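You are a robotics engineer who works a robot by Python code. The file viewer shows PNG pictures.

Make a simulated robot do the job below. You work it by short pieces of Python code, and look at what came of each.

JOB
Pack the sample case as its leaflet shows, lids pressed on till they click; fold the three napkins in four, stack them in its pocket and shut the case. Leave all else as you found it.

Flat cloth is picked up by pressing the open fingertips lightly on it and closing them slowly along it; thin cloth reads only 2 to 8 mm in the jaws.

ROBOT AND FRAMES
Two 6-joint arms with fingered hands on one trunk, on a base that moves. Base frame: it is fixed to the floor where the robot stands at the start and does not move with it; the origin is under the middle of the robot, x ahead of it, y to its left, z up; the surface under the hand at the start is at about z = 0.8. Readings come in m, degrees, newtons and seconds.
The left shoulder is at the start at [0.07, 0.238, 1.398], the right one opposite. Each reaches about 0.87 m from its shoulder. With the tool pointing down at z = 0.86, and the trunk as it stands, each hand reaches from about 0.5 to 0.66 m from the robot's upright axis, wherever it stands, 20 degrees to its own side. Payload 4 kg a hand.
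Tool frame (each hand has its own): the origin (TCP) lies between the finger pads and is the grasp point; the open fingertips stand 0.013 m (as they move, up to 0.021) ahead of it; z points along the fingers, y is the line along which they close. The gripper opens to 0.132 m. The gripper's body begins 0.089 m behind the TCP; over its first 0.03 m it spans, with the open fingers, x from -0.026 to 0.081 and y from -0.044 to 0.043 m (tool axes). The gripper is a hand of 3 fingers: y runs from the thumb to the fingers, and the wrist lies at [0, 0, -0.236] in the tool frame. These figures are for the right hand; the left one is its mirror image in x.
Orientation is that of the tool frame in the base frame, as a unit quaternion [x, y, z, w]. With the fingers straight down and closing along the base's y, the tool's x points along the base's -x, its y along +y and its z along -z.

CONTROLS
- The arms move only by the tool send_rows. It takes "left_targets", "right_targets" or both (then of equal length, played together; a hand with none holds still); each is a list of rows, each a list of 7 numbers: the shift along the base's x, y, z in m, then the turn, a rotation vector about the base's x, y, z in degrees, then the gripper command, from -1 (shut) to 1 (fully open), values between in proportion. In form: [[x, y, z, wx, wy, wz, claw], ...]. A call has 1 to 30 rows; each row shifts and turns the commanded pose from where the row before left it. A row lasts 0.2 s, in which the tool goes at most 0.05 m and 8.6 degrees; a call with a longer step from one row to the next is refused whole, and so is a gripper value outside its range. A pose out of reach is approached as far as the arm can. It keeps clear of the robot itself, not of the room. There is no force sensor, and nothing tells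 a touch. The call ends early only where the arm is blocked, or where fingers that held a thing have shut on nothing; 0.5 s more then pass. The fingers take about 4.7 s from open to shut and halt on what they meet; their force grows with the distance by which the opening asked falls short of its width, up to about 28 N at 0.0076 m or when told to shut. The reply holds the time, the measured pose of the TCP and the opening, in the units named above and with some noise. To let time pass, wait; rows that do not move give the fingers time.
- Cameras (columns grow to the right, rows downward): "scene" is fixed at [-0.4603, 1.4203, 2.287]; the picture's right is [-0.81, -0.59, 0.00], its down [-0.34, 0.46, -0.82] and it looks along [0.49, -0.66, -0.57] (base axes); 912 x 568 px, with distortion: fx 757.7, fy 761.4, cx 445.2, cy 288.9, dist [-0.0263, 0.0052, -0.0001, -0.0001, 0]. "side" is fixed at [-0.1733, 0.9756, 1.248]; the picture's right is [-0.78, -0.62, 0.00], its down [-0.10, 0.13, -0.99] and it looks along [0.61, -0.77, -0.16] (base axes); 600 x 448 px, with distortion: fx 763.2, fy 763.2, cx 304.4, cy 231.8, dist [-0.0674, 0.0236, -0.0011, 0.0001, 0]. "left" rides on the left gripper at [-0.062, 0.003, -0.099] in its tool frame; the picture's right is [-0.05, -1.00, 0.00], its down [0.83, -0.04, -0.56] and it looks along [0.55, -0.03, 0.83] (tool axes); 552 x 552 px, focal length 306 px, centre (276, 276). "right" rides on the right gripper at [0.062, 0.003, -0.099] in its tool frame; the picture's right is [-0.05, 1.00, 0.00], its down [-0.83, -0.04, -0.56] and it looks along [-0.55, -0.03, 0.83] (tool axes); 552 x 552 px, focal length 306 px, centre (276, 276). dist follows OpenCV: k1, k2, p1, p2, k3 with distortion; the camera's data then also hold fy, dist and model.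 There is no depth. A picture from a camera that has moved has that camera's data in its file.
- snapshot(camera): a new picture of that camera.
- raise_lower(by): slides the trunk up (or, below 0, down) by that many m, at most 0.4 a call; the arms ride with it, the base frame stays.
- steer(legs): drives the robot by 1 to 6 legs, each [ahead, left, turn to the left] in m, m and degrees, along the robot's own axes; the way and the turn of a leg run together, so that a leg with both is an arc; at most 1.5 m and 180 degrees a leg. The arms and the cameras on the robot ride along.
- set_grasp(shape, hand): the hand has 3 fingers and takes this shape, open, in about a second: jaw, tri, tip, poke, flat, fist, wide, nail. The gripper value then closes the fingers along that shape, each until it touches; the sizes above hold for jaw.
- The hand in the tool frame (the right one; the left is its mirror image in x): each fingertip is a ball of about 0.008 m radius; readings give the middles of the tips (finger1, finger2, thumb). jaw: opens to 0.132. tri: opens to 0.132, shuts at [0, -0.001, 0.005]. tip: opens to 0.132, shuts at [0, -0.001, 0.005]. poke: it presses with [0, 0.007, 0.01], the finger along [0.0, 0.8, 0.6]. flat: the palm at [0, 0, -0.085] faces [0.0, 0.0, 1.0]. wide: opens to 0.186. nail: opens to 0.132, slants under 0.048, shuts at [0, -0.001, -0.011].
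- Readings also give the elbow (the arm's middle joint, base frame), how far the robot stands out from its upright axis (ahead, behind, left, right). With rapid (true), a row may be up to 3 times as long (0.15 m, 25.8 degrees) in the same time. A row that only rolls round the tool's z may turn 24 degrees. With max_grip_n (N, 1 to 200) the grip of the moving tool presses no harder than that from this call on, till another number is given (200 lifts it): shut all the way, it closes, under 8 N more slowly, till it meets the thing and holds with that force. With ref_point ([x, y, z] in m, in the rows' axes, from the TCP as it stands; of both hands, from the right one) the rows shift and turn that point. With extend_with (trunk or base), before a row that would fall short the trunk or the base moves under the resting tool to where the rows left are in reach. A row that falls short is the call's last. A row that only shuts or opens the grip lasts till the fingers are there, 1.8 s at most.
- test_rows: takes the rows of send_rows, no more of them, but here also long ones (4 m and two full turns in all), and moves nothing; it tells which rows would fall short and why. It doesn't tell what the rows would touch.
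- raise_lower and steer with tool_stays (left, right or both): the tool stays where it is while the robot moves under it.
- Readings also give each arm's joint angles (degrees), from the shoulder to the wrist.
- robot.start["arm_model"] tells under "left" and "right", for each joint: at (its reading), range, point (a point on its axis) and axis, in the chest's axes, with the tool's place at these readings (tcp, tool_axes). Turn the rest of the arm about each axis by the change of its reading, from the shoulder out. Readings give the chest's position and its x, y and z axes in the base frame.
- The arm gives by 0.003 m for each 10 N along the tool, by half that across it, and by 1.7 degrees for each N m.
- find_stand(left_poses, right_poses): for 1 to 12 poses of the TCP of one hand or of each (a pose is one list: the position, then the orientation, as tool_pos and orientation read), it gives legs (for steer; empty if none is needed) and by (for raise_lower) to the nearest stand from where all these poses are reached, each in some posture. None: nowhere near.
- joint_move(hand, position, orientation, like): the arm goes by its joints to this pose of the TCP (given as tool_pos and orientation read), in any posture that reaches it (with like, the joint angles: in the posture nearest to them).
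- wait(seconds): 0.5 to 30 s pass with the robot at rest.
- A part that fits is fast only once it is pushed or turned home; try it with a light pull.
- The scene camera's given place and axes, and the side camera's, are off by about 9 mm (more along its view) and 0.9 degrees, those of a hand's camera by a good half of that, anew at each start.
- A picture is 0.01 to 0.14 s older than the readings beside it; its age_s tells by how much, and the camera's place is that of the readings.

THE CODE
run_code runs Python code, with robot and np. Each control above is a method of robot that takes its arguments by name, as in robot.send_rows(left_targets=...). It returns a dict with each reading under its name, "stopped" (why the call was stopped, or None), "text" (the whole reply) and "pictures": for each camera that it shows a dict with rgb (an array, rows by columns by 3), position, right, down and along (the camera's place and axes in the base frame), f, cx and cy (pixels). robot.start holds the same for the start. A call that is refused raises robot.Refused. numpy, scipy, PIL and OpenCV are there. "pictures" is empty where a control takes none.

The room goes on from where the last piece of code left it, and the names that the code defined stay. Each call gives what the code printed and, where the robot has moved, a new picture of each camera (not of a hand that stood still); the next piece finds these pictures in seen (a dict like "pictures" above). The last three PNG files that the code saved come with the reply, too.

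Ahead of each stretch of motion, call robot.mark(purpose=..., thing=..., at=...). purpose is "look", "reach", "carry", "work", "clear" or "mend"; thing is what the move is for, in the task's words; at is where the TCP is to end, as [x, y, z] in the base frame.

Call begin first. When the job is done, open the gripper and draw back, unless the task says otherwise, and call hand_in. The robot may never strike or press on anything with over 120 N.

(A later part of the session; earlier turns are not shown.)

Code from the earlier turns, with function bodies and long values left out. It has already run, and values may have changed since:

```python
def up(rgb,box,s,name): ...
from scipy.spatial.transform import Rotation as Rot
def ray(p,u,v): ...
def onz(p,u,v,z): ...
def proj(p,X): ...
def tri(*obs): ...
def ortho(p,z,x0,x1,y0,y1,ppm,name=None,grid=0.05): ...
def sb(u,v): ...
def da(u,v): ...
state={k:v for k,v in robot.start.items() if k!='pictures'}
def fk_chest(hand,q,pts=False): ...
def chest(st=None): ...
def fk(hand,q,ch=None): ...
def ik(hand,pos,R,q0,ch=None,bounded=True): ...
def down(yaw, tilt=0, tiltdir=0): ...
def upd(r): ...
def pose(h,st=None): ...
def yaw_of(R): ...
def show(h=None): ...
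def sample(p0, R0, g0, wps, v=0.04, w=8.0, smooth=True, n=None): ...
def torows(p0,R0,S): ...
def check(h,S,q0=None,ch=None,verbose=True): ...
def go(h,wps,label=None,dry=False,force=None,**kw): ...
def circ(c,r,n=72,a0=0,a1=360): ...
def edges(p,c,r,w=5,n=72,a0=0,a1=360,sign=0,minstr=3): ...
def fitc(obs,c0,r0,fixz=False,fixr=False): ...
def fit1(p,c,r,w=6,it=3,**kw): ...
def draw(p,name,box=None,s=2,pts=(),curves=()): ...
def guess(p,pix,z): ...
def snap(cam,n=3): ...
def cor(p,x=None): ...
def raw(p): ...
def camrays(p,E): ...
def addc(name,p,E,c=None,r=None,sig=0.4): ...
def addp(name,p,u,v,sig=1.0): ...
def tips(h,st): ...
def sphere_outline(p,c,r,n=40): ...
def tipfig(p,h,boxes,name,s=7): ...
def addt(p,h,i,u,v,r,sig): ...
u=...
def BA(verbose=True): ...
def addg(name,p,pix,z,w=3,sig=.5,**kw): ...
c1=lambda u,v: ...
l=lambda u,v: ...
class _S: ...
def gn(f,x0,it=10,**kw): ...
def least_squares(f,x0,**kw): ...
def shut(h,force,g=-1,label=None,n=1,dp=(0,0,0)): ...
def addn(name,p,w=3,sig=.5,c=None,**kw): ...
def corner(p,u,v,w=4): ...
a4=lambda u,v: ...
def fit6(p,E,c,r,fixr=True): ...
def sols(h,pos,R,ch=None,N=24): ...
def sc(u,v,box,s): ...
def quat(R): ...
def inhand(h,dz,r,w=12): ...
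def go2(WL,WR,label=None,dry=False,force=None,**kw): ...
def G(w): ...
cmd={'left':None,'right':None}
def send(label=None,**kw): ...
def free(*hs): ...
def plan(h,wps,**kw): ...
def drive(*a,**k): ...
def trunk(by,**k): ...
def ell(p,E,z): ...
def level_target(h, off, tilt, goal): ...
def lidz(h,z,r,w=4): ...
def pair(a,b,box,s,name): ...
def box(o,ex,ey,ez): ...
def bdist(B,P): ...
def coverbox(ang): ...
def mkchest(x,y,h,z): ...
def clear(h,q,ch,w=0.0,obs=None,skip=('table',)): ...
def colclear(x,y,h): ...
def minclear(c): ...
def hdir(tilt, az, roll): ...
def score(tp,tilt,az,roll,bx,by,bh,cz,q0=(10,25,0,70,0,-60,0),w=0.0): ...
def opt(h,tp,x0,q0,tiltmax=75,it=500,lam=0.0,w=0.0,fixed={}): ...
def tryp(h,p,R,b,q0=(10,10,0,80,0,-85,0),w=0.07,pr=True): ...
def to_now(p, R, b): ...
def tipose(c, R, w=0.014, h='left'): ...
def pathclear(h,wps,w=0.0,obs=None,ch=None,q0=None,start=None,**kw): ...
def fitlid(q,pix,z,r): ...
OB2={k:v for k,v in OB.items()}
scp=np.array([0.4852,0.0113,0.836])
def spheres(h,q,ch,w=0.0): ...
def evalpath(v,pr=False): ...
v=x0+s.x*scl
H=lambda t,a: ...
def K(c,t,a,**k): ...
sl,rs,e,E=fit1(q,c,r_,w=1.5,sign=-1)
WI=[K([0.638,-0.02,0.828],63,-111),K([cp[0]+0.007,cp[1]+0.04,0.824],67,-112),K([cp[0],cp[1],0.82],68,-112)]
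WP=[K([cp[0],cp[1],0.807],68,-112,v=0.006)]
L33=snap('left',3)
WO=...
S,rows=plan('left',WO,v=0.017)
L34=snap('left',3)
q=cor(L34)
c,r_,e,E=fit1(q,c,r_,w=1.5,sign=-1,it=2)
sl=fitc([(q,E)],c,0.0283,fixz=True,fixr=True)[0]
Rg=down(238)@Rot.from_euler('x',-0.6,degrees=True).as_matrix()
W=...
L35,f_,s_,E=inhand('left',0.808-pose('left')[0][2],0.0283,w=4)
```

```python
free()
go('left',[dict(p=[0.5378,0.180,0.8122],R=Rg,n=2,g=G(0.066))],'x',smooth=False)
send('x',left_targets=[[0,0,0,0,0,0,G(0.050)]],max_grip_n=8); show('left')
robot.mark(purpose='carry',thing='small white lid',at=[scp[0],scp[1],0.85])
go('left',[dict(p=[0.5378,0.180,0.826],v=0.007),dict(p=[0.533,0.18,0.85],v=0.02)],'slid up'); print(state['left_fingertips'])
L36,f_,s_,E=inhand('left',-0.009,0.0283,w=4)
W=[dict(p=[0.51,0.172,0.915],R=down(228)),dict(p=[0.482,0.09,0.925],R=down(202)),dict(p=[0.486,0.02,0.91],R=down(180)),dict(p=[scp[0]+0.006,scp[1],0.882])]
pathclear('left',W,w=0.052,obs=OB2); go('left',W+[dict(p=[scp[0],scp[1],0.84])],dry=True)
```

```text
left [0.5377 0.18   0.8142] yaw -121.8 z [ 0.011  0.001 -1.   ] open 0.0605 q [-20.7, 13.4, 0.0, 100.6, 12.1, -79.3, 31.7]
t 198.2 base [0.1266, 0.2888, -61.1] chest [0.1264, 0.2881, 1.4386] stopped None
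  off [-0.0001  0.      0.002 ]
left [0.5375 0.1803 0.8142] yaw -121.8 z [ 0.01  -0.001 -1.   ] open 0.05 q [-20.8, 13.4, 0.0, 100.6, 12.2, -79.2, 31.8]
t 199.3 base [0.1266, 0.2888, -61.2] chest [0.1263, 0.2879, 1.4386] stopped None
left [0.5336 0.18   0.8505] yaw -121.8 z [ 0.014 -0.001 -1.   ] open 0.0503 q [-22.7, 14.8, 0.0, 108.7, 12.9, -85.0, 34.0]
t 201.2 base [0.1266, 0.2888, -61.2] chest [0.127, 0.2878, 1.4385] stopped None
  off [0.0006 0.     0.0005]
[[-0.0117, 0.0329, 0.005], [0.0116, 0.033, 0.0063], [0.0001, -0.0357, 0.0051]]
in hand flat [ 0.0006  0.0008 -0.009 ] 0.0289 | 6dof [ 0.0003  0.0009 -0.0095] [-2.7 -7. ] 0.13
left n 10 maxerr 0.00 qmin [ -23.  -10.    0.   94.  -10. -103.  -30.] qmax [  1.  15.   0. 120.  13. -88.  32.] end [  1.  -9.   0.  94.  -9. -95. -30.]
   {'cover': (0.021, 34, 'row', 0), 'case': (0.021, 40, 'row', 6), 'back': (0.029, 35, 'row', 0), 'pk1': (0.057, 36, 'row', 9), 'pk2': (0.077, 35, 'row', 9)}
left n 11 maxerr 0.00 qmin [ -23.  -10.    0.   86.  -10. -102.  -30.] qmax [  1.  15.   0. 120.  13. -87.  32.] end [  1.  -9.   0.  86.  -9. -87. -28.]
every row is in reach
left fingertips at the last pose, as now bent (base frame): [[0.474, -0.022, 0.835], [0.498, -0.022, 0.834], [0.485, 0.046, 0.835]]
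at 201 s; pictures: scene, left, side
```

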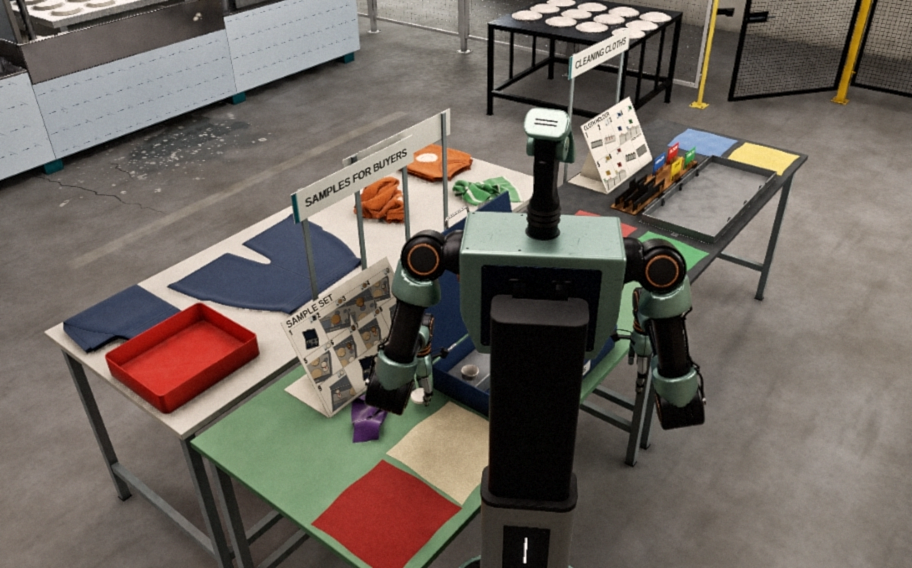

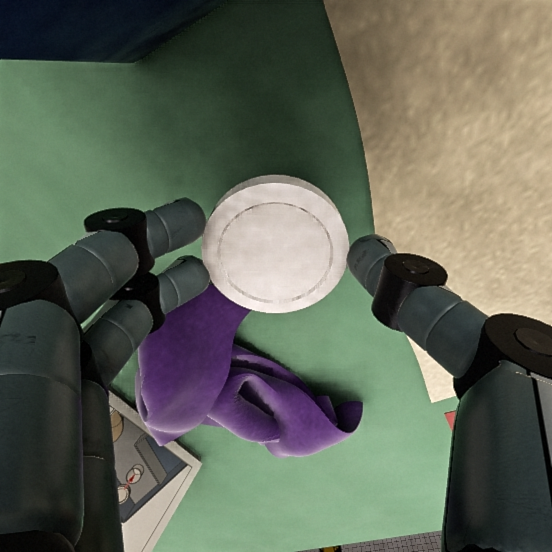

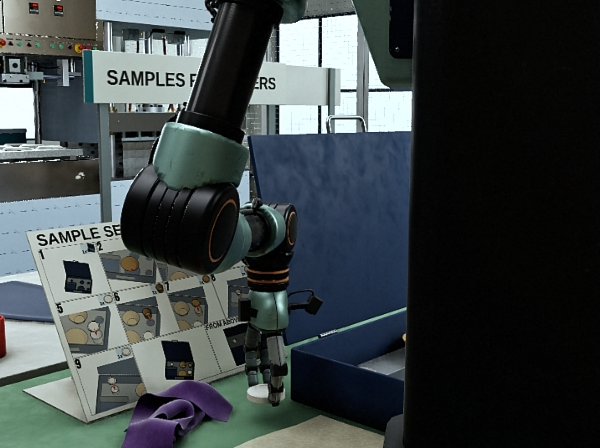

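```python
go('left',W,'slid over',v=0.03)
L37=snap('left',5); q=cor(L37); p=pose('left')[0]
draw(q,'a.png',(180,120,380,330),6,curves=[circ(scp,0.0254)])
```

```text
left [0.4854 0.0344 0.9136] yaw -175.0 z [ 0.006  0.002 -1.   ] open 0.0503 q [-3.7, -10.2, 0.0, 104.4, -10.8, -100.3, -26.6]
t 203.6 base [0.1266, 0.2888, -61.2] chest [0.1265, 0.2874, 1.4385] stopped None
  off [-0.0058  0.0231  0.0316]
at 204 s; pictures: scene, left, side, a.png
```

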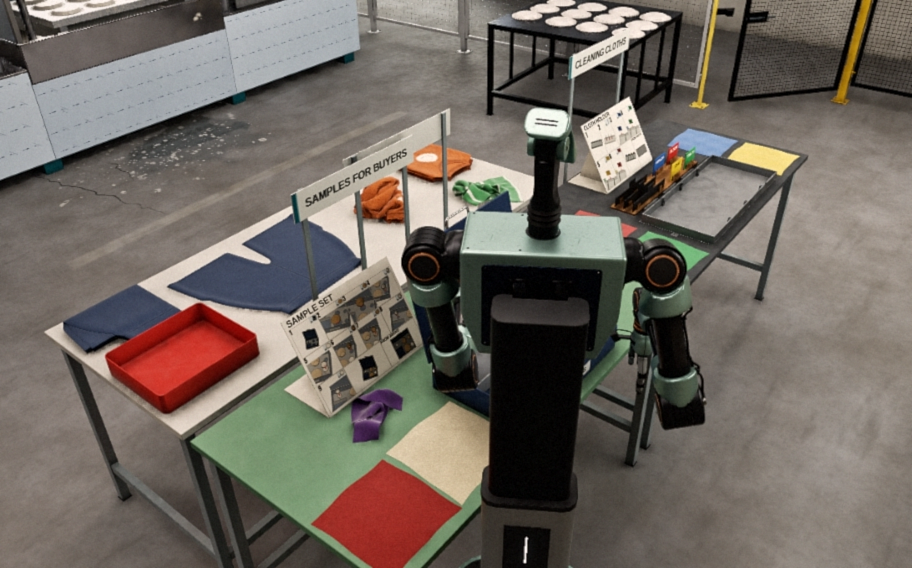

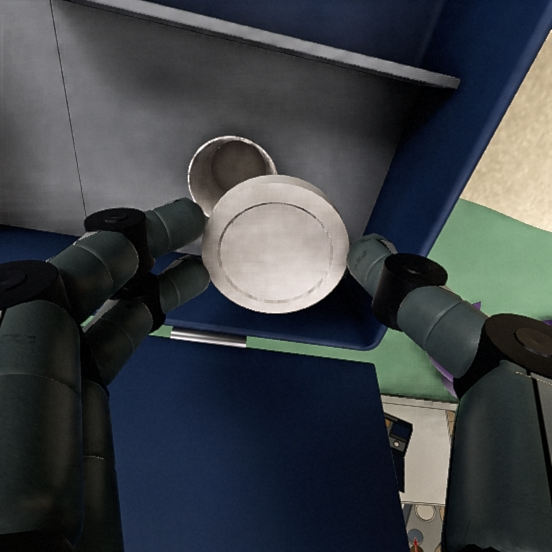

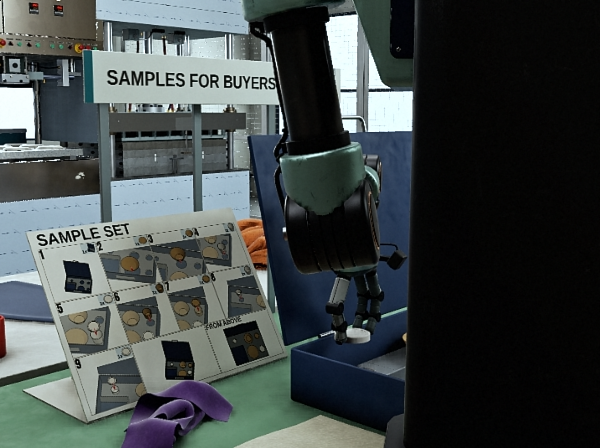

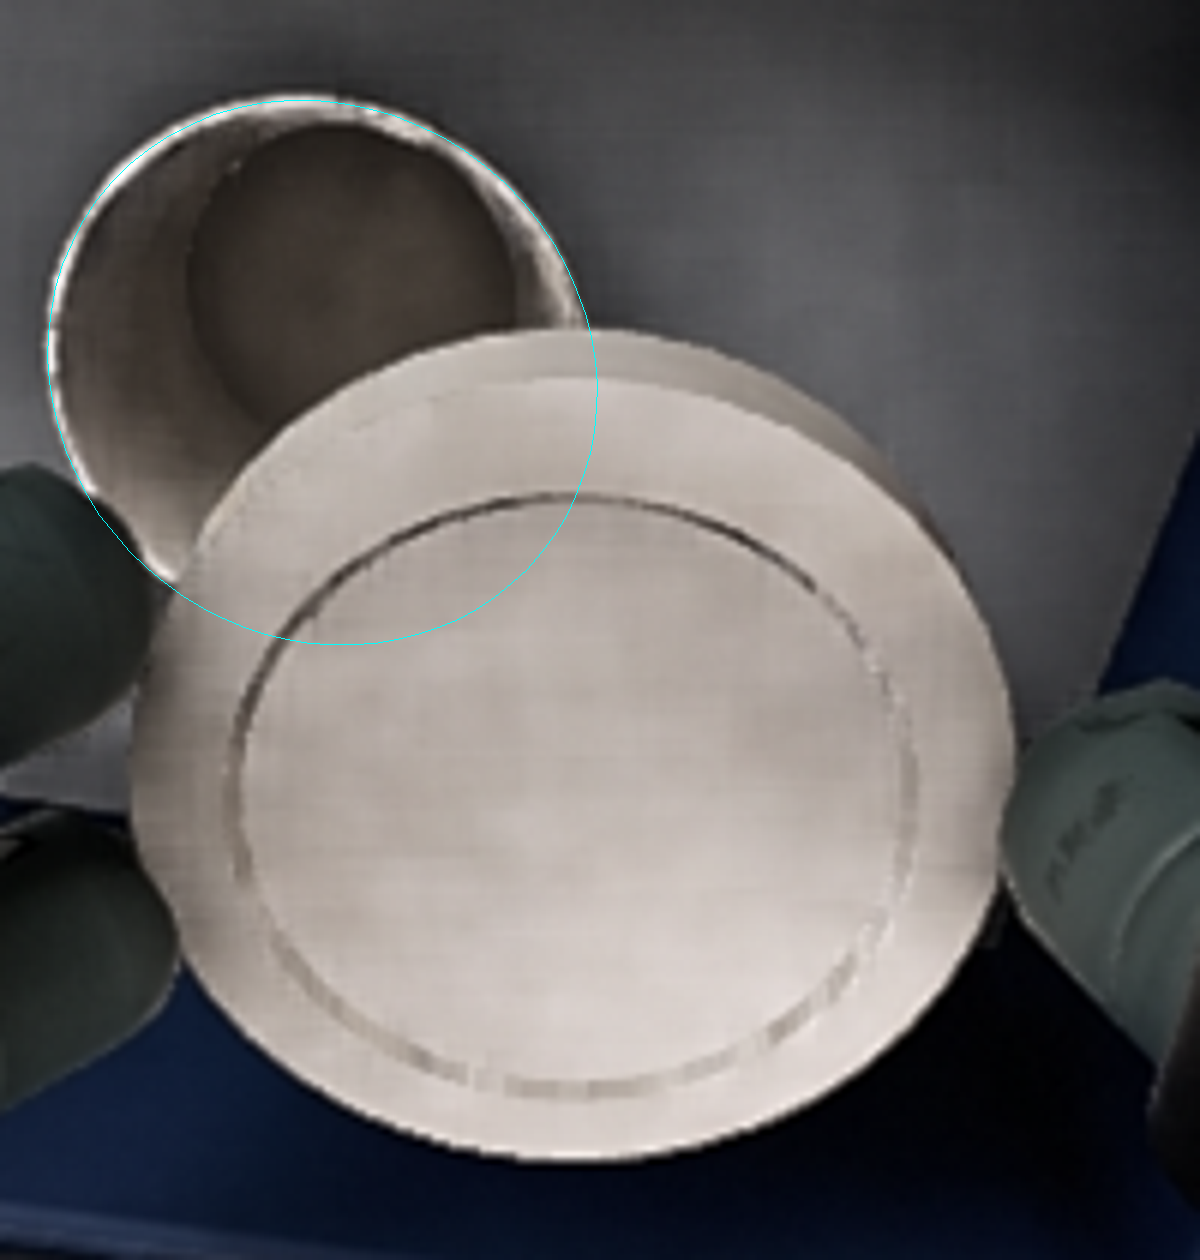

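```python
free()
pix=[sc(u,v,(180,120),6) for u,v in[(130,770),(580,378),(1016,760),(575,1162),(850,455),(280,1055),(880,1050),(250,500)]]
c6,t6,E=fitlid(q,pix,0.904,0.0283); off_=c6-p; print(off_)
cc,rr,e,E2=fit1(q,scp,0.0254,w=1.5,sign=-1,a0=130,a1=300,it=2); print('cup',cc,rr,fitc([(q,E2)],cc,0.0254,fixz=True,fixr=True))
T,RT=level_target('left',off_,t6,[scp[0],scp[1],0.8415]); print(T,RT[:,2])
W=[dict(p=T+[0,0.004,0.04],R=RT),dict(p=T+[0,0,0.012],v=0.015),dict(p=T,v=0.004)]
go('left',W,dry=True)
```

```text
lid [0.4878 0.0347 0.9038] [-1.7 -0.6] 0.08 82
[ 0.0024  0.0003 -0.0098]
cup [0.4849 0.011  0.836 ] 0.025451067885421536 (array([0.4848, 0.011 , 0.836 ]), 0.0254, 0.017348467161287448)
[0.4831 0.0111 0.8514] [-0.0237 -0.008  -0.9997]
left n 7 maxerr 0.00 qmin [ -2. -10.   0.  88.  -9. -98. -25.] qmax [  1.  -9.   0. 100.  -7. -89. -24.] end [  1.  -9.   0.  88.  -7. -89. -24.]
every row is in reach
left fingertips at the last pose, as now bent (base frame): [[0.474, -0.023, 0.847], [0.498, -0.021, 0.845], [0.48, 0.046, 0.846]]
at 204 s; pictures: scene, side
```

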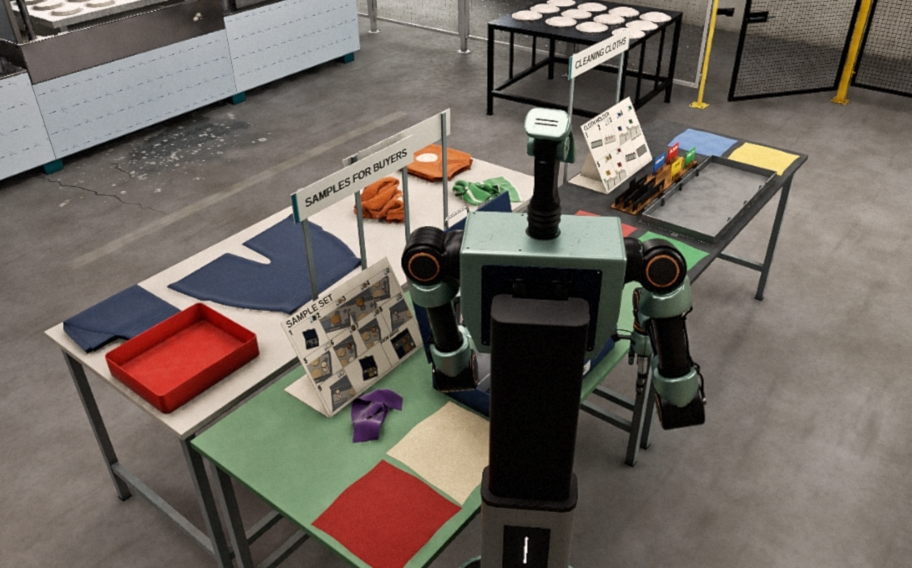

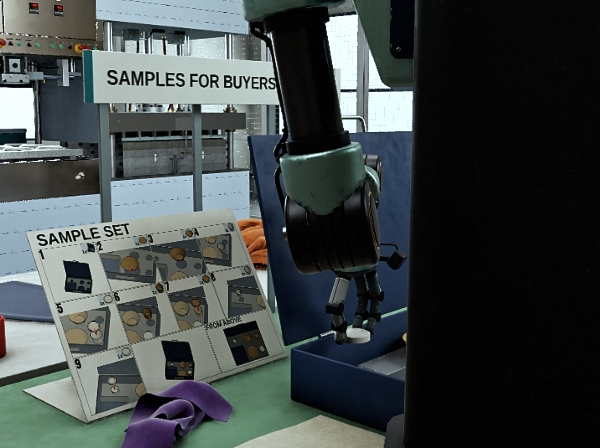

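```python
show()
print(T, W)
import inspect
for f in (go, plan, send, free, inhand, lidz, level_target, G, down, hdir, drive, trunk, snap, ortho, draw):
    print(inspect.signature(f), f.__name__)
```

```text
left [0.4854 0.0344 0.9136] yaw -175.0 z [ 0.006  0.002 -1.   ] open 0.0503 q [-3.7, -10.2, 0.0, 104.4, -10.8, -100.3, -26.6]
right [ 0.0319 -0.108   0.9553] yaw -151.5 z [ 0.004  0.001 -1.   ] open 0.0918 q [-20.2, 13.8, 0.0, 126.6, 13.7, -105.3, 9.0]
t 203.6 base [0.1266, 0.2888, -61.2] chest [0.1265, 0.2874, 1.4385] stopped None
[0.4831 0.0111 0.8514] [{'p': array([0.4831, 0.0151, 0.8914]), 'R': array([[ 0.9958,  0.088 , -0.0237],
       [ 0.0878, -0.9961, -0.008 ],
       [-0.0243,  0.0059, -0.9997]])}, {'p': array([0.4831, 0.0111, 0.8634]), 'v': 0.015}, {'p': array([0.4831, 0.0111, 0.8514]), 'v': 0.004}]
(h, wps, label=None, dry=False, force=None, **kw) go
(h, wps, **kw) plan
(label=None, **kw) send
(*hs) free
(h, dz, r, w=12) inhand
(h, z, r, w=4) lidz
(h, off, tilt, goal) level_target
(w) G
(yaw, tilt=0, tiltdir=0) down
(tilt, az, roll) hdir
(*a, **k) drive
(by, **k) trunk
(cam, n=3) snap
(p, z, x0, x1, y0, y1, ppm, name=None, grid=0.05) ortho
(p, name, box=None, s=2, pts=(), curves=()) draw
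at 204 s; pictures: none, as the robot has not moved
```

```python
robot.mark(purpose='carry',thing='small white lid',at=[float(x) for x in T])
go('left',W,'lid3 down')
show()
pL=snap('left'); 
from PIL import Image
Image.fromarray(pL['rgb']).resize((1104,1104)).save('a.png')
print(inhand('left',-0.008,0.0283,w=4))
```

```text
left [0.4836 0.0101 0.8512] yaw -175.4 z [-0.024 -0.005 -1.   ] open 0.0513 q [0.3, -8.7, 0.0, 88.9, -7.3, -89.5, -24.2]
t 205.5 base [0.1266, 0.2888, -61.2] chest [0.1268, 0.2868, 1.4385] stopped None
  off [ 0.0005 -0.001  -0.0002]
left [0.4836 0.0101 0.8512] yaw -175.4 z [-0.024 -0.005 -1.   ] open 0.0513 q [0.3, -8.7, 0.0, 88.9, -7.3, -89.5, -24.2]
right [ 0.0321 -0.1085  0.9552] yaw -151.4 z [ 0.004  0.001 -1.   ] open 0.0918 q [-20.1, 13.8, 0.0, 126.5, 13.7, -105.4, 8.9]
t 205.5 base [0.1266, 0.2888, -61.2] chest [0.1268, 0.2868, 1.4385] stopped None
in hand flat [ 0.0017 -0.     -0.008 ] 0.0287 | 6dof [ 0.0012 -0.0002 -0.0078] [-2.1 -1.3] 0.05
({'position': array([0.4226, 0.0026, 0.952 ]), 'right': array([-0.1323,  0.9912, -0.0032]), 'down': array([0.8366, 0.1133, 0.536 ]), 'along': array([ 0.5317,  0.0682, -0.8443]), 'f': 306.0, 'cx': 276.0, 'cy': 276.0, 'age_s': 0.08, 'rgb': array([[[ 92,  92,  95],
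        [105, 106, 110],
        [112, 112, 115],
        ...,
        [ 13,  21,  39],
        [ 15,  22,  40],
        [ 16,  24,  40]],

       [[109, 109, 112],
        [114, 113, 117],
        [117, 117, 121],
        ...,
        [ 14,  22,  40],
        [ 15,  23,  40],
        [ 14,  22,  39]],

       [[115, 115, 118],
        [116, 116, 119],
        [116, 116, 120],
        ...,
        [ 15,  23,  40],
        [ 15,  23,  40],
        [ 15,  23,  40]],

       ...,

       [[  3,   3,   3],
        [  3,   3,   3],
        [  3,   3,   3],
        ...,
        [ 36,  43,  43],
        [ 35,  43,  41],
        [ 36,  43,  43]],

       [[  3,   3,   3],
        [  4,   3,   3],
        [  3,   3,   3],
        ...,
        [ 38,  46,  45],
        [ 37,  45,  44],
        [ 36,  43,  43]],

       [[  3,   4,   4],
        [  4,   2,   3],
        [  4,   3,   4],
        ...,
        [ 42,  49,  48],
        [ 42,  50,  48],
        [ 38,  45,  45]]], shape=(552, 552, 3), dtype=uint8), 'cam': 'left', 'state': {'stopped': None, 'text': 't: 0.0\nleft_tool_pos: [0.4112, 0.3615, 1.1909]\nleft_orientation: [0.0, 1.0, 0.0, 0.0]\nleft_opening: 0.1319\nleft_shape: jaw\nleft_fingertips: [[-0.0118, 0.0742, 0.0054], [0.0119, 0.0733, 0.0048], [0.0002, -0.0753, 0.0044]]\nleft_joint angles: [-17.4, 136.4, 0.0, 121.9, -57.0, 51.7, -62.3]\nleft_elbow: [0.168, 0.459, 1.611]\nright_tool_pos: [0.4865, -0.3854, 0.986]\nright_orientation: [0.001, 1.0, -0.001, -0.001]\nright_opening: 0.1319\nright_shape: jaw\nright_fingertips: [[0.0136, 0.0743, 0.0053], [-0.0114, 0.0738, 0.0053], [0.0003, -0.0755, 0.0042]]\nright_joint angles: [16.7, 27.3, 0.0, 95.2, 28.0, -111.2, -87.4]\nright_elbow: [0.18, -0.385, 1.134]\ntrunk travel left (down, up): [-0.844, 0.096]\nrobot x, y, heading: [0.0013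, 0.0023, 0.0]\nstands out: [0.53, 0.24, 0.54, 0.47]\nchest position: [0.0031, 0.0002, 1.398]\nchest axes: [[1.0, 0.0, -0.0022], [0.0, 1.0, -0.0001], [0.0022, 0.0001, 1.0]]', 't': 205.5, 'left_tool_pos': [0.4836, 0.0101, 0.8512], 'left_orientation': [0.999, 0.04, -0.012, 0.002], 'left_opening': 0.0513, 'left_shape': 'jaw', 'left_fingertips': [[-0.0117, 0.0329, 0.005], [0.012, 0.0328, 0.0047], [0.0006, -0.0339, 0.004]], 'left_joint angles': [0.3, -8.7, 0.0, 88.9, -7.3, -89.5, -24.2], 'left_elbow': [0.341, 0.291, 1.122], 'right_tool_pos': [0.0321, -0.1085, 0.9552], 'right_orientation': [0.969, 0.247, 0.002, 0.0], 'right_opening': 0.0918, 'right_shape': 'jaw', 'right_fingertips': [[0.0114, 0.0546, 0.005], [-0.0119, 0.055, 0.005], [-0.0002, -0.0561, 0.0036]], 'right_joint angles': [-20.1, 13.8, 0.0, 126.5, 13.7, -105.4, 8.9], 'right_elbow': [-0.153, 0.144, 1.136], 'trunk travel left (down, up)': [-0.885, 0.055], 'robot x, y, heading': [0.1266, 0.2888, -61.2], 'stands out': [0.49, 0.26, 0.3, 0.37], 'chest position': [0.1268, 0.2868, 1.4385], 'chest axes': [[0.484, -0.8751, -0.0013], [0.8751, 0.484, 0.0004], [0.0003, -0.0013, 1.0]], 'arm_model': {'left': {'at': [-17.39, 136.4, 0.0, 121.89, -57.0, 51.67, -62.34], 'range': [[-66.0, 170.0], [-23.0, 147.0], [0.0, 0.0], [2.0, 144.0], [-164.0, 164.0], [-115.0, 115.0], [-172.0, 172.0]], 'point': [[0.0669, 0.1677, 0.0006], [0.0669, 0.2375, 0.0006], [0.0875, 0.3038, 0.0671], [0.1643, 0.4585, 0.2134], [0.2553, 0.4393, 0.164], [0.4048, 0.3611, 0.0316], [0.4051, 0.3611, -0.0234]], 'axis': [[0.0, -1.0, -0.0001], [0.955, 0.0, -0.2967], [0.0, 0.0, 0.0], [-0.2046, 0.7242, -0.6585], [-0.6973, 0.3643, 0.6173], [0.4647, 0.8855, 0.0023], [-0.0042, -0.0004, 1.0]], 'slides': [False, False, False, False, False, False, False], 'tcp': [0.4058, 0.3612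, -0.2048], 'tool_axes': [[-1.0, 0.0005, -0.0042], [0.0005, 1.0, 0.0004], [0.0042, 0.0004, -1.0]]}, 'right': {'at': [16.66, 27.27, 0.0, 95.19, 27.98, -111.23, -87.42], 'range': [[-66.0, 170.0], [-23.0, 147.0], [0.0, 0.0], [2.0, 144.0], [-164.0, 164.0], [-115.0, 115.0], [-172.0, 172.0]], 'point': [[0.0669, -0.1681, 0.0006], [0.0669, -0.2379, 0.0006], [0.0916, -0.2819, -0.0813], [0.1778, -0.3847, -0.2636], [0.282, -0.3941, -0.2514], [0.4815, -0.3853, -0.1732], [0.4817, -0.3853, -0.2282]], 'axis': [[0.0, -1.0, -0.0001], [-0.9574, 0.0, -0.2888], [0.0, 0.0, 0.0], [-0.1323, -0.889, 0.4385], [0.9303, 0.0414, 0.3646], [0.0437, -0.999, 0.0017], [0.0026, -0.0016, -1.0]], 'slides': [False, False, False, False, False, False, False], 'tcp': [0.4821, -0.3856, -0.4095], 'tool_axes': [[-1.0, 0.0012, -0.0026], [0.0013, 1.0, -0.0016], [0.0026, -0.0016, -1.0]]}}, "right joints allow a turn about the tool's z of": [160.0, -180.0], "left joints allow a turn about the tool's z of": [140.0, -190.0], 'left hand out of reach, approached as far as the arm can': "row 9 (row 9: the arm would meet the robot's body; short by 0.005 m and 1.0 degrees)"}}, array([ 0.0017, -0.    , -0.008 ]), array([ 0.0012, -0.0002, -0.0078]), array([[266.0876, 315.7037],
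       [271.9164, 315.8313],
       [277.7438, 316.0648],
       [283.5617, 315.6547],
       [289.3344, 314.8519],
       [295.0328, 313.6582],
       [300.705 , 312.3144],
       [306.1835, 310.3427],
       [311.2784, 307.542 ],
       [316.4935, 305.0494],
       [321.3736, 301.9677],
       [325.8394, 298.3369],
       [330.159 , 294.5697],
       [333.971 , 290.3079],
       [337.6023, 285.9164],
       [340.4237, 280.9682],
       [343.2288, 276.0533],
       [345.1216, 270.7112],
       [346.5055, 265.2428],
       [349.1963, 248.4568],
       [349.1411, 242.6241],
       [348.2401, 236.7715],
       [346.7298, 230.9461],
       [344.8311, 225.0999],
       [342.0724, 219.4646],
       [338.9018, 213.878 ],
       [334.9072, 208.6652],
       [330.6747, 203.4031],
       [325.3494, 199.0344],
       [319.817 , 194.7031],
       [313.7754, 190.8286],
       [307.1828, 187.696 ],
       [300.3891, 184.6613],
       [293.0169, 183.1917],
       [285.6536, 181.3872],
       [278.0609, 180.7324],
       [270.4158, 180.4986],
       [262.8401, 181.4347],
       [255.4357, 183.0256],
       [248.1267, 184.7712],
       [241.2578, 187.6041],
       [234.6662, 190.7756],
       [228.9124, 195.1031],
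       [216.9204, 202.5828],
       [212.8237, 208.1291],
       [209.6237, 214.0198],
       [207.3648, 220.1158],
       [198.4637, 236.6802],
       [199.571 , 242.9439],
       [199.5633, 248.8033],
       [200.3818, 254.516 ],
       [200.5177, 260.2789],
       [208.458 , 281.5771],
       [212.5377, 285.633 ],
       [215.9738, 290.1139],
       [219.7857, 294.3168],
       [224.0977, 298.0243],
       [228.5542, 301.6   ],
       [233.4176, 304.6267],
       [238.3945, 307.5172],
       [243.6843, 309.819 ],
       [249.1331, 311.7431],
       [254.6535, 313.528 ],
       [260.3474, 314.6865]]))
at 206 s; pictures: scene, left, side, a.png
```

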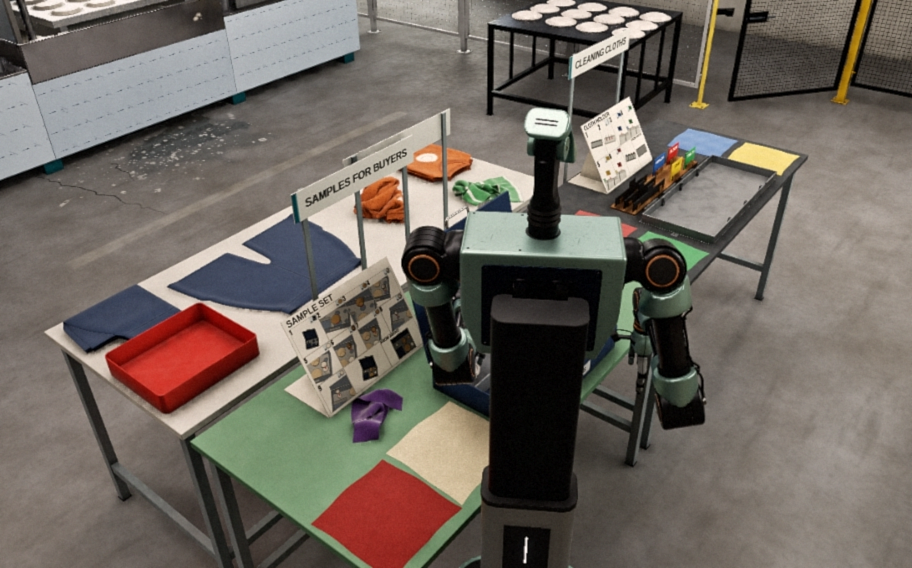

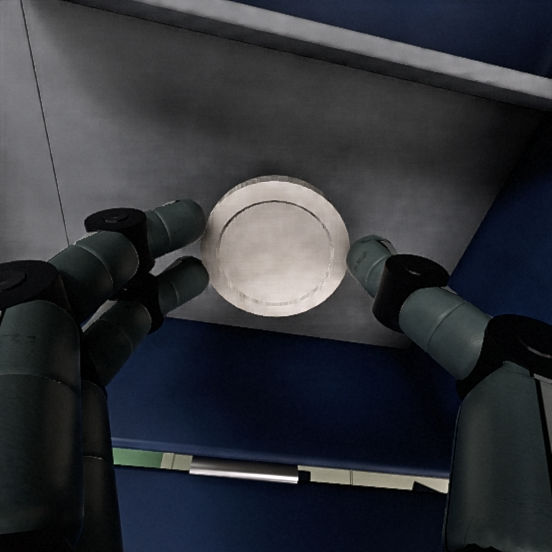

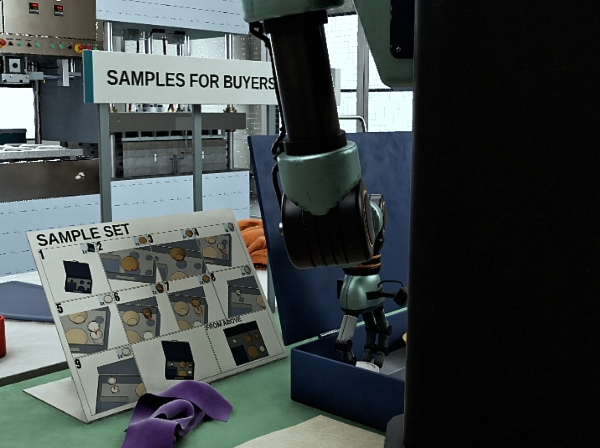

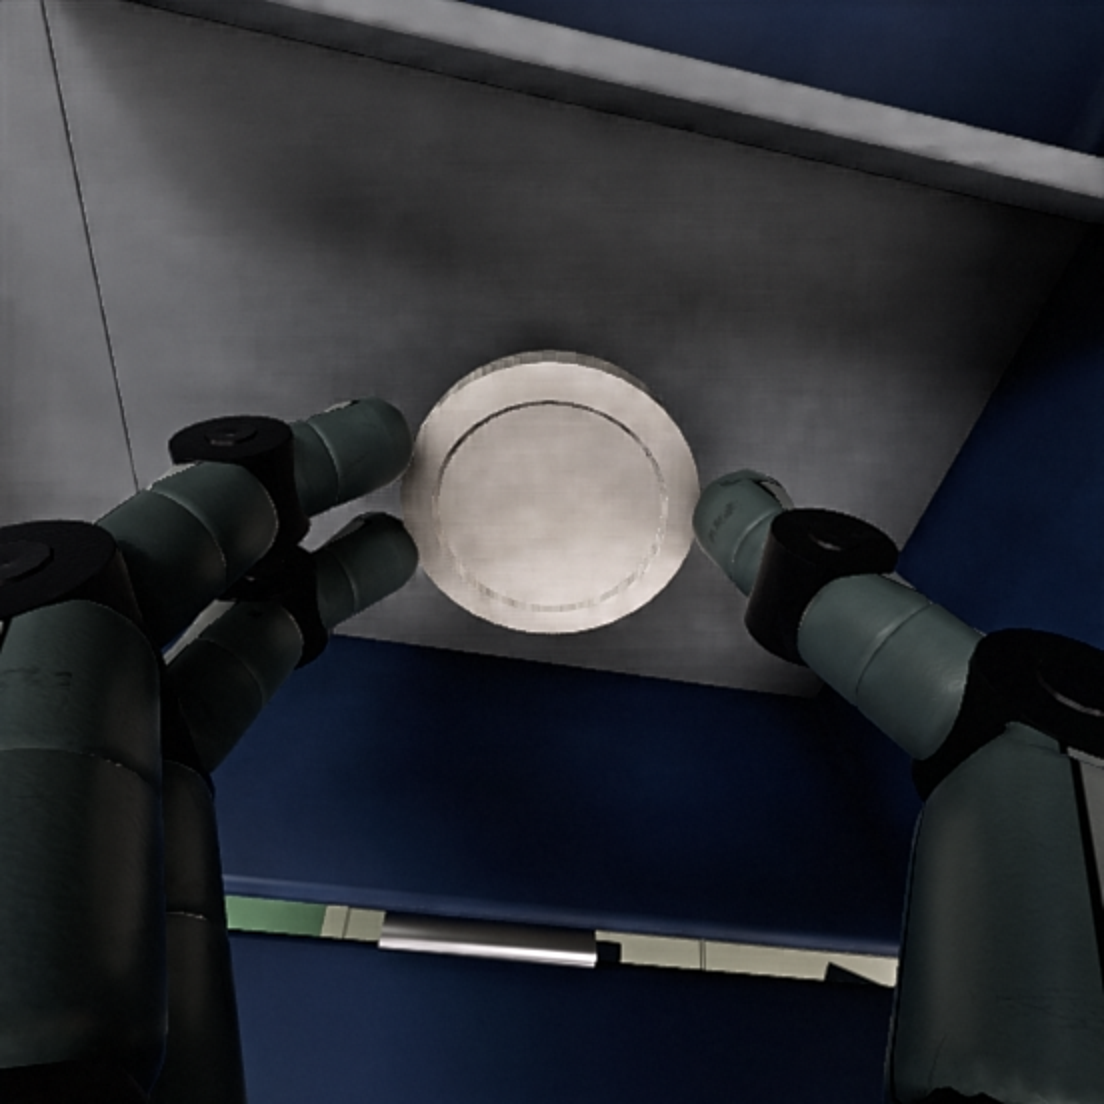

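```python
import dis
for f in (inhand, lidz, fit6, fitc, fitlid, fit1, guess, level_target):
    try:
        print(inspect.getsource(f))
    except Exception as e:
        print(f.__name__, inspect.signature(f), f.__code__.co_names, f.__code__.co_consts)
ps=snap('side',6)
u,v=proj(ps,np.array([0.485,0.011,0.838])) if True else (0,0)
print(u,v)
draw(ps,'a.png',(u-50,v-40,u+50,v+40),10,curves=[circ(np.array([0.4852,0.0113,0.836]),0.0254)] )
```

```text
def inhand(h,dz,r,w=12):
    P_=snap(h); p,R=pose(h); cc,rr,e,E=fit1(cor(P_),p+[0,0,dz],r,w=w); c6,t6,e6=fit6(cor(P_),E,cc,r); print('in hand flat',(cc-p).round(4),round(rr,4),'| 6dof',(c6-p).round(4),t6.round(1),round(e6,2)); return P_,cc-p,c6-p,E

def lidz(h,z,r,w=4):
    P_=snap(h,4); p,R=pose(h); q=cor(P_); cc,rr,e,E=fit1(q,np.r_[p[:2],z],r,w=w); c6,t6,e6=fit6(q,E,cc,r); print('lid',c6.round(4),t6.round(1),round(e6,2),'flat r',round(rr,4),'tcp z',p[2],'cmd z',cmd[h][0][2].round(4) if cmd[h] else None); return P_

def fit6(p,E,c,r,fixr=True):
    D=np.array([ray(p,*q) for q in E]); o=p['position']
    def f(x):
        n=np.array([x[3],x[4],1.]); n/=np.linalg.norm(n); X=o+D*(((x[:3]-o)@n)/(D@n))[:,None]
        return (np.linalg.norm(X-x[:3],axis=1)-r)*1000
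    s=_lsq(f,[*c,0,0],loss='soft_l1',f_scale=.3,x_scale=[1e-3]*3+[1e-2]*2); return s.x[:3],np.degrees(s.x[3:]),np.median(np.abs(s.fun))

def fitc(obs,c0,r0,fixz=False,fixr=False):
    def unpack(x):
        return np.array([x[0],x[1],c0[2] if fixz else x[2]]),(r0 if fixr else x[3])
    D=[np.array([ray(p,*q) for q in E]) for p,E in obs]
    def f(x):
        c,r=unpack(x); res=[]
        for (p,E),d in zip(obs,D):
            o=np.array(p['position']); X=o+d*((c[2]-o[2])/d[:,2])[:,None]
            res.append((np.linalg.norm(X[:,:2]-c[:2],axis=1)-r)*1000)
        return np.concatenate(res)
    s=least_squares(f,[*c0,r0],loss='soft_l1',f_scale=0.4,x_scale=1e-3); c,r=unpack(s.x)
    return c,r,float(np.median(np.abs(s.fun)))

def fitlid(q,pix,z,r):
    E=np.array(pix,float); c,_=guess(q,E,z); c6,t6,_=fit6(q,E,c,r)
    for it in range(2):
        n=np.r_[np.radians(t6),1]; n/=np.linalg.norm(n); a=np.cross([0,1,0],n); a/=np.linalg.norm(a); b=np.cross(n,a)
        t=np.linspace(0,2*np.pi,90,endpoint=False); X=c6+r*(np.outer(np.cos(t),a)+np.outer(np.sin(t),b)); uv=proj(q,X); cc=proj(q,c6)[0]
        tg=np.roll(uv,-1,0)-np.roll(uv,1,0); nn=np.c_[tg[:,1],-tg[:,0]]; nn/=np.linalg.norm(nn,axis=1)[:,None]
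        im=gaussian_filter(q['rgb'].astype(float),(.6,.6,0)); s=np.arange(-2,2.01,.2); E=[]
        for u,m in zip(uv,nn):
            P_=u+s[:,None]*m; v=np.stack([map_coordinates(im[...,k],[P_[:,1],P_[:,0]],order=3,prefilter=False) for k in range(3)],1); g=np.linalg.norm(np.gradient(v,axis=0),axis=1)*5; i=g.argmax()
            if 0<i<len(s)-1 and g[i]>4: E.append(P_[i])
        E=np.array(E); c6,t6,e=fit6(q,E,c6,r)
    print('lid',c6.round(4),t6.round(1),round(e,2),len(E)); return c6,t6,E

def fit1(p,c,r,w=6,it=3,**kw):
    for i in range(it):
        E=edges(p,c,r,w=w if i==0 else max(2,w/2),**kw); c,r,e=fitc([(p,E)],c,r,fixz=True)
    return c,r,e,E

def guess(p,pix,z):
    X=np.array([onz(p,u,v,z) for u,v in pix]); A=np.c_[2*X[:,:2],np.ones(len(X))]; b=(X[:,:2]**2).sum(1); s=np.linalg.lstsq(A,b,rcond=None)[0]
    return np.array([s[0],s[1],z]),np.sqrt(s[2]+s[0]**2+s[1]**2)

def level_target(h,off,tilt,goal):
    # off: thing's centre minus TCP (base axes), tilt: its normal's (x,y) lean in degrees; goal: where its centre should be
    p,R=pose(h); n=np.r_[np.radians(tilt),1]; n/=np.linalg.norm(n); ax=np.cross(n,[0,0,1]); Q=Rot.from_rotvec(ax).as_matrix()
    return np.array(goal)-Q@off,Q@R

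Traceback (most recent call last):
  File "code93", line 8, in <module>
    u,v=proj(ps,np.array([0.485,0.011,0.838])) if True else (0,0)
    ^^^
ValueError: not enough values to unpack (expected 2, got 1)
at 206 s; pictures: none, as the robot has not moved
```

```python
u,v=proj(cor(ps),np.array([0.485,0.011,0.838]))[0]
print(u,v)
u=int(u);v=int(v)
draw(ps,'a.png',(u-40,v-30,u+40,v+30),12)
```

```text
360.58278160053123 371.0320980861311
at 206 s; pictures: a.png
```

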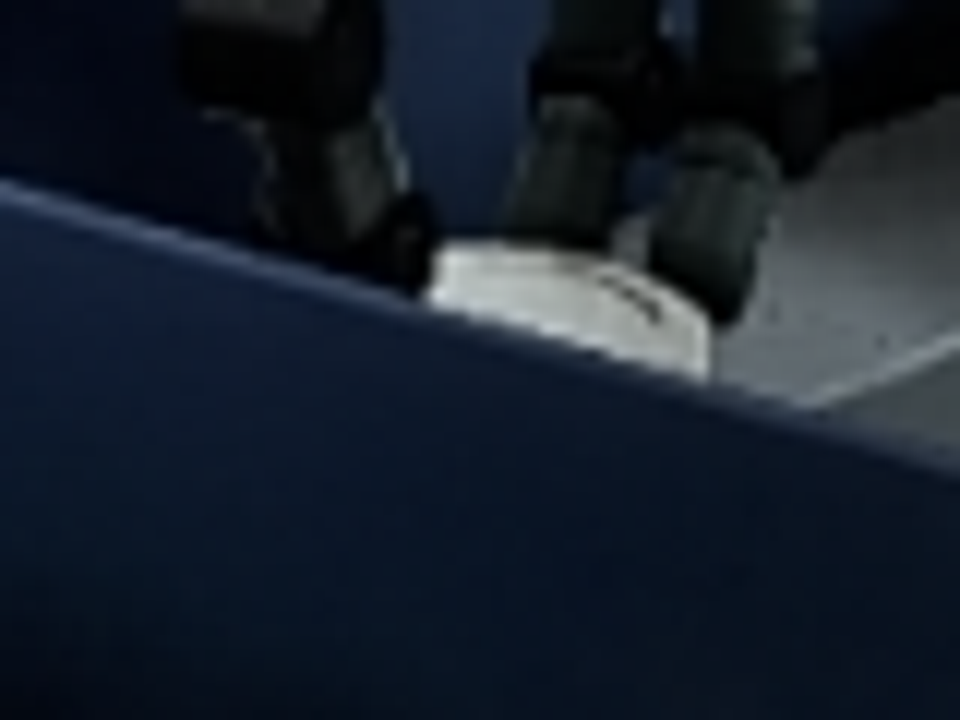

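```python
q=cor(snap('left',6))
pix=[(276,180),(320,194),(346,232),(346,268),(320,304),(276,316),(230,303),(204,268),(203,232),(232,192)]
c6,t6,E=fitlid(q,pix,0.842,0.0283)
print(c6-pose('left')[0], scp)
draw(q,'a.png',(180,160,370,340),5,pts=[E],curves=[circ(np.array([0.4850,0.0111,0.836]),0.0254)])
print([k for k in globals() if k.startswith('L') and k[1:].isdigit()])
```

```text
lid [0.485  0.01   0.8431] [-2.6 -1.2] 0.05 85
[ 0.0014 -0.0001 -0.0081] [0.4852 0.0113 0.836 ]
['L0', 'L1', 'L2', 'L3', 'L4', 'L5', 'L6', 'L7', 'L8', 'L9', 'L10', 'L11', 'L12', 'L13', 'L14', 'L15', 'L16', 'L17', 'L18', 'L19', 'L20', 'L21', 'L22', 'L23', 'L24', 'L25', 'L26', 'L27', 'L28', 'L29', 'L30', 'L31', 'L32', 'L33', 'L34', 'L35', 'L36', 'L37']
at 206 s; pictures: a.png
```

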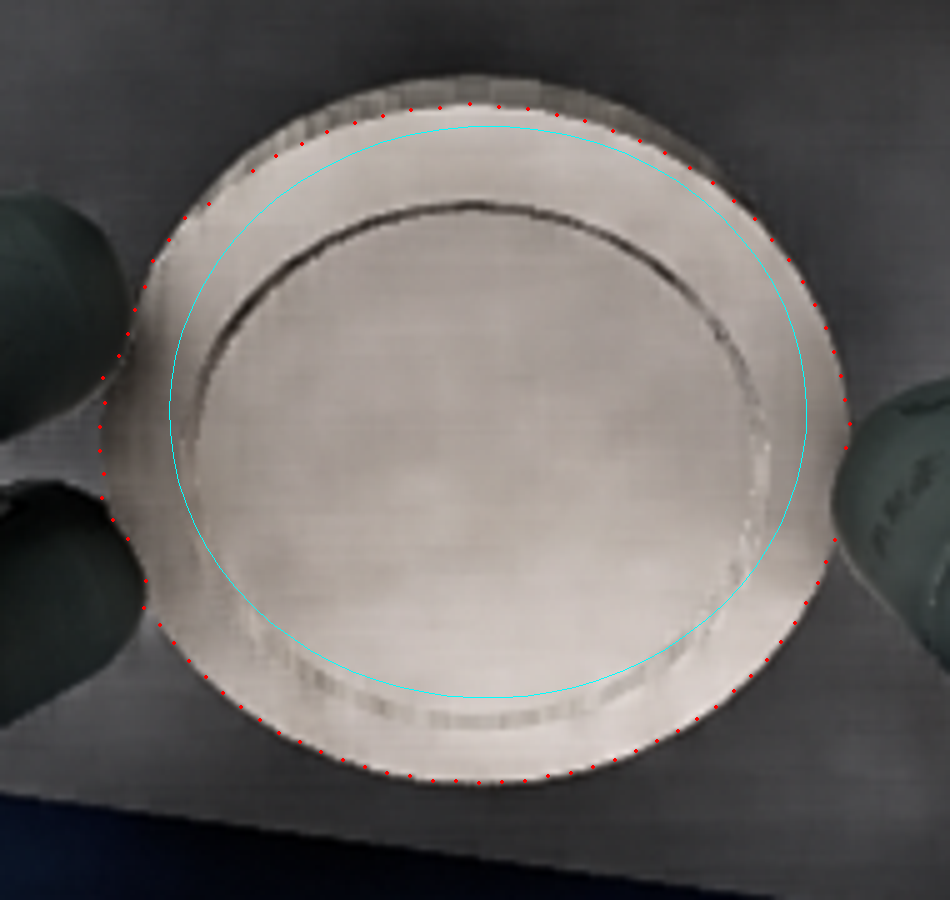

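```python
p,R=cmd['left']
go('left',[dict(p=p+[0.0010,0.0016,0],v=0.002),dict(p=p+[0.0010,0.0016,-0.002],v=0.002)],'lid3 centre')
q=cor(snap('left',6))
c6,t6,E=fitlid(q,E[::8],0.842,0.0283)
print(c6-pose('left')[0])
draw(q,'a.png',(180,160,370,340),5,pts=[E],curves=[circ(np.array([0.4850,0.0111,0.836]),0.0254)])
```

```text
left [0.4839 0.0122 0.8487] yaw -175.4 z [-0.024 -0.005 -1.   ] open 0.05 q [0.1, -8.4, 0.0, 88.7, -7.0, -89.1, -24.2]
t 206.6 base [0.1266, 0.2888, -61.2] chest [0.1268, 0.2867, 1.4385] stopped None
  off [-0.0002 -0.0005 -0.0007]
lid [0.4853 0.0121 0.8397] [-2.1 -0.7] 0.04 80
[ 0.0014 -0.0001 -0.009 ]
at 207 s; pictures: scene, side, a.png
```

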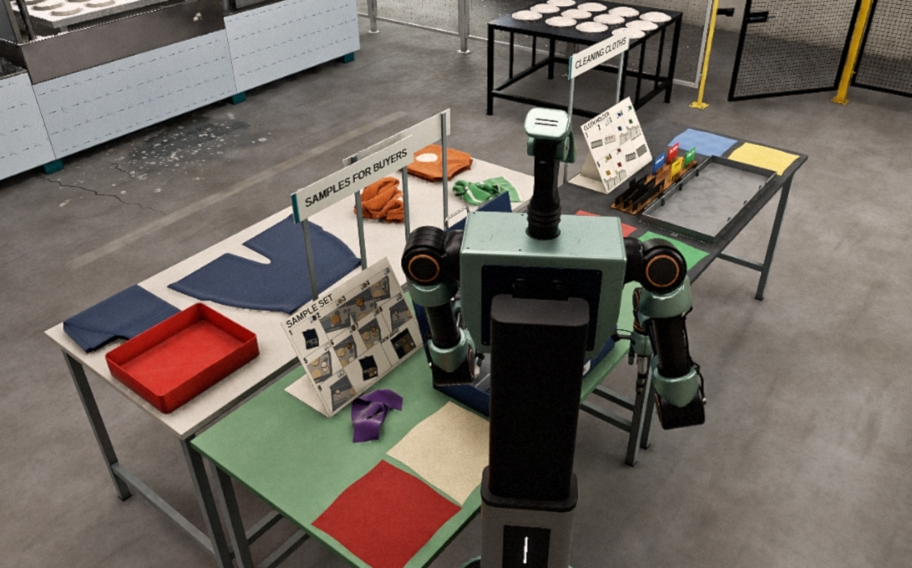

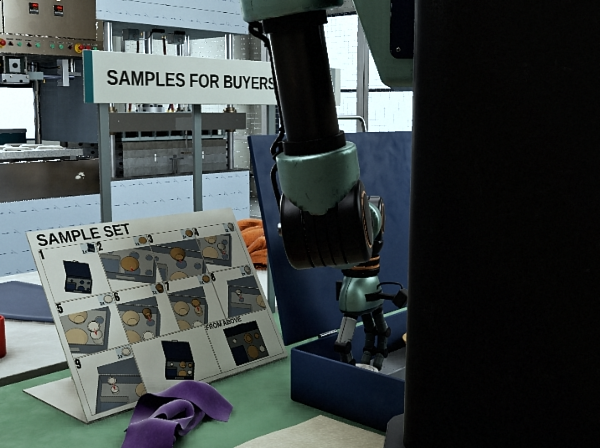

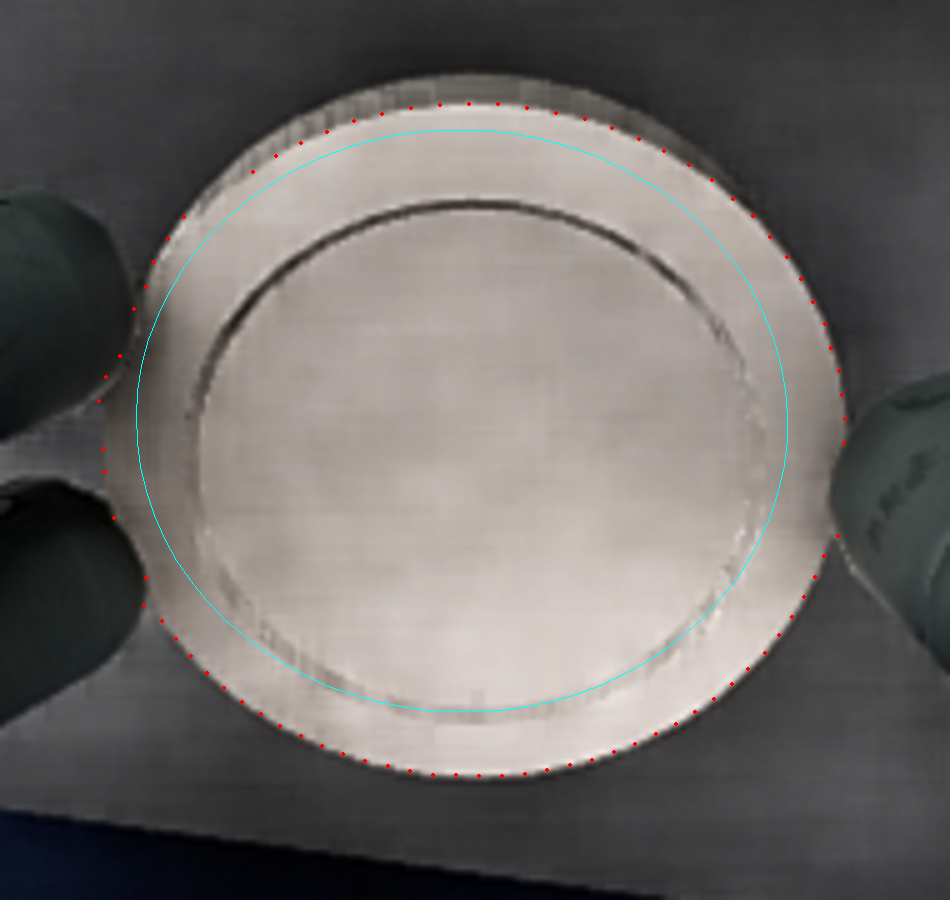

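```python
p,R=cmd['left']
robot.mark(purpose='work',thing='small white lid (press on)',at=[0.4852,0.0115,0.847])
Rv=down(-175.4)
go('left',[dict(p=p,g=G(0.063),n=2),dict(p=np.array([0.4852,0.0118,0.864]),R=Rv,v=0.008),dict(p=np.array([0.4852,0.0118,0.864]),g=G(0.026),n=3)],'lid3 release')
q=cor(snap('left',6))
uv=proj(q,circ(np.array([0.4852,0.0115,0.839]),0.0283,12))
c6,t6,E=fitlid(q,uv,0.839,0.0283)
draw(q,'a.png',(180,160,370,380),4,pts=[E])
```

```text
left [0.4855 0.0113 0.8637] yaw -175.9 z [-0.008 -0.    -1.   ] open 0.0252 q [-0.1, -9.4, 0.0, 91.5, -9.0, -91.5, -25.1]
t 210.3 base [0.1266, 0.2888, -61.2] chest [0.1267, 0.2868, 1.4385] stopped None
  off [ 0.0003 -0.0005 -0.0003]
lid [0.4854 0.0117 0.8393] [0.8 0.2] 0.08 62
at 210 s; pictures: scene, left, side, a.png
```

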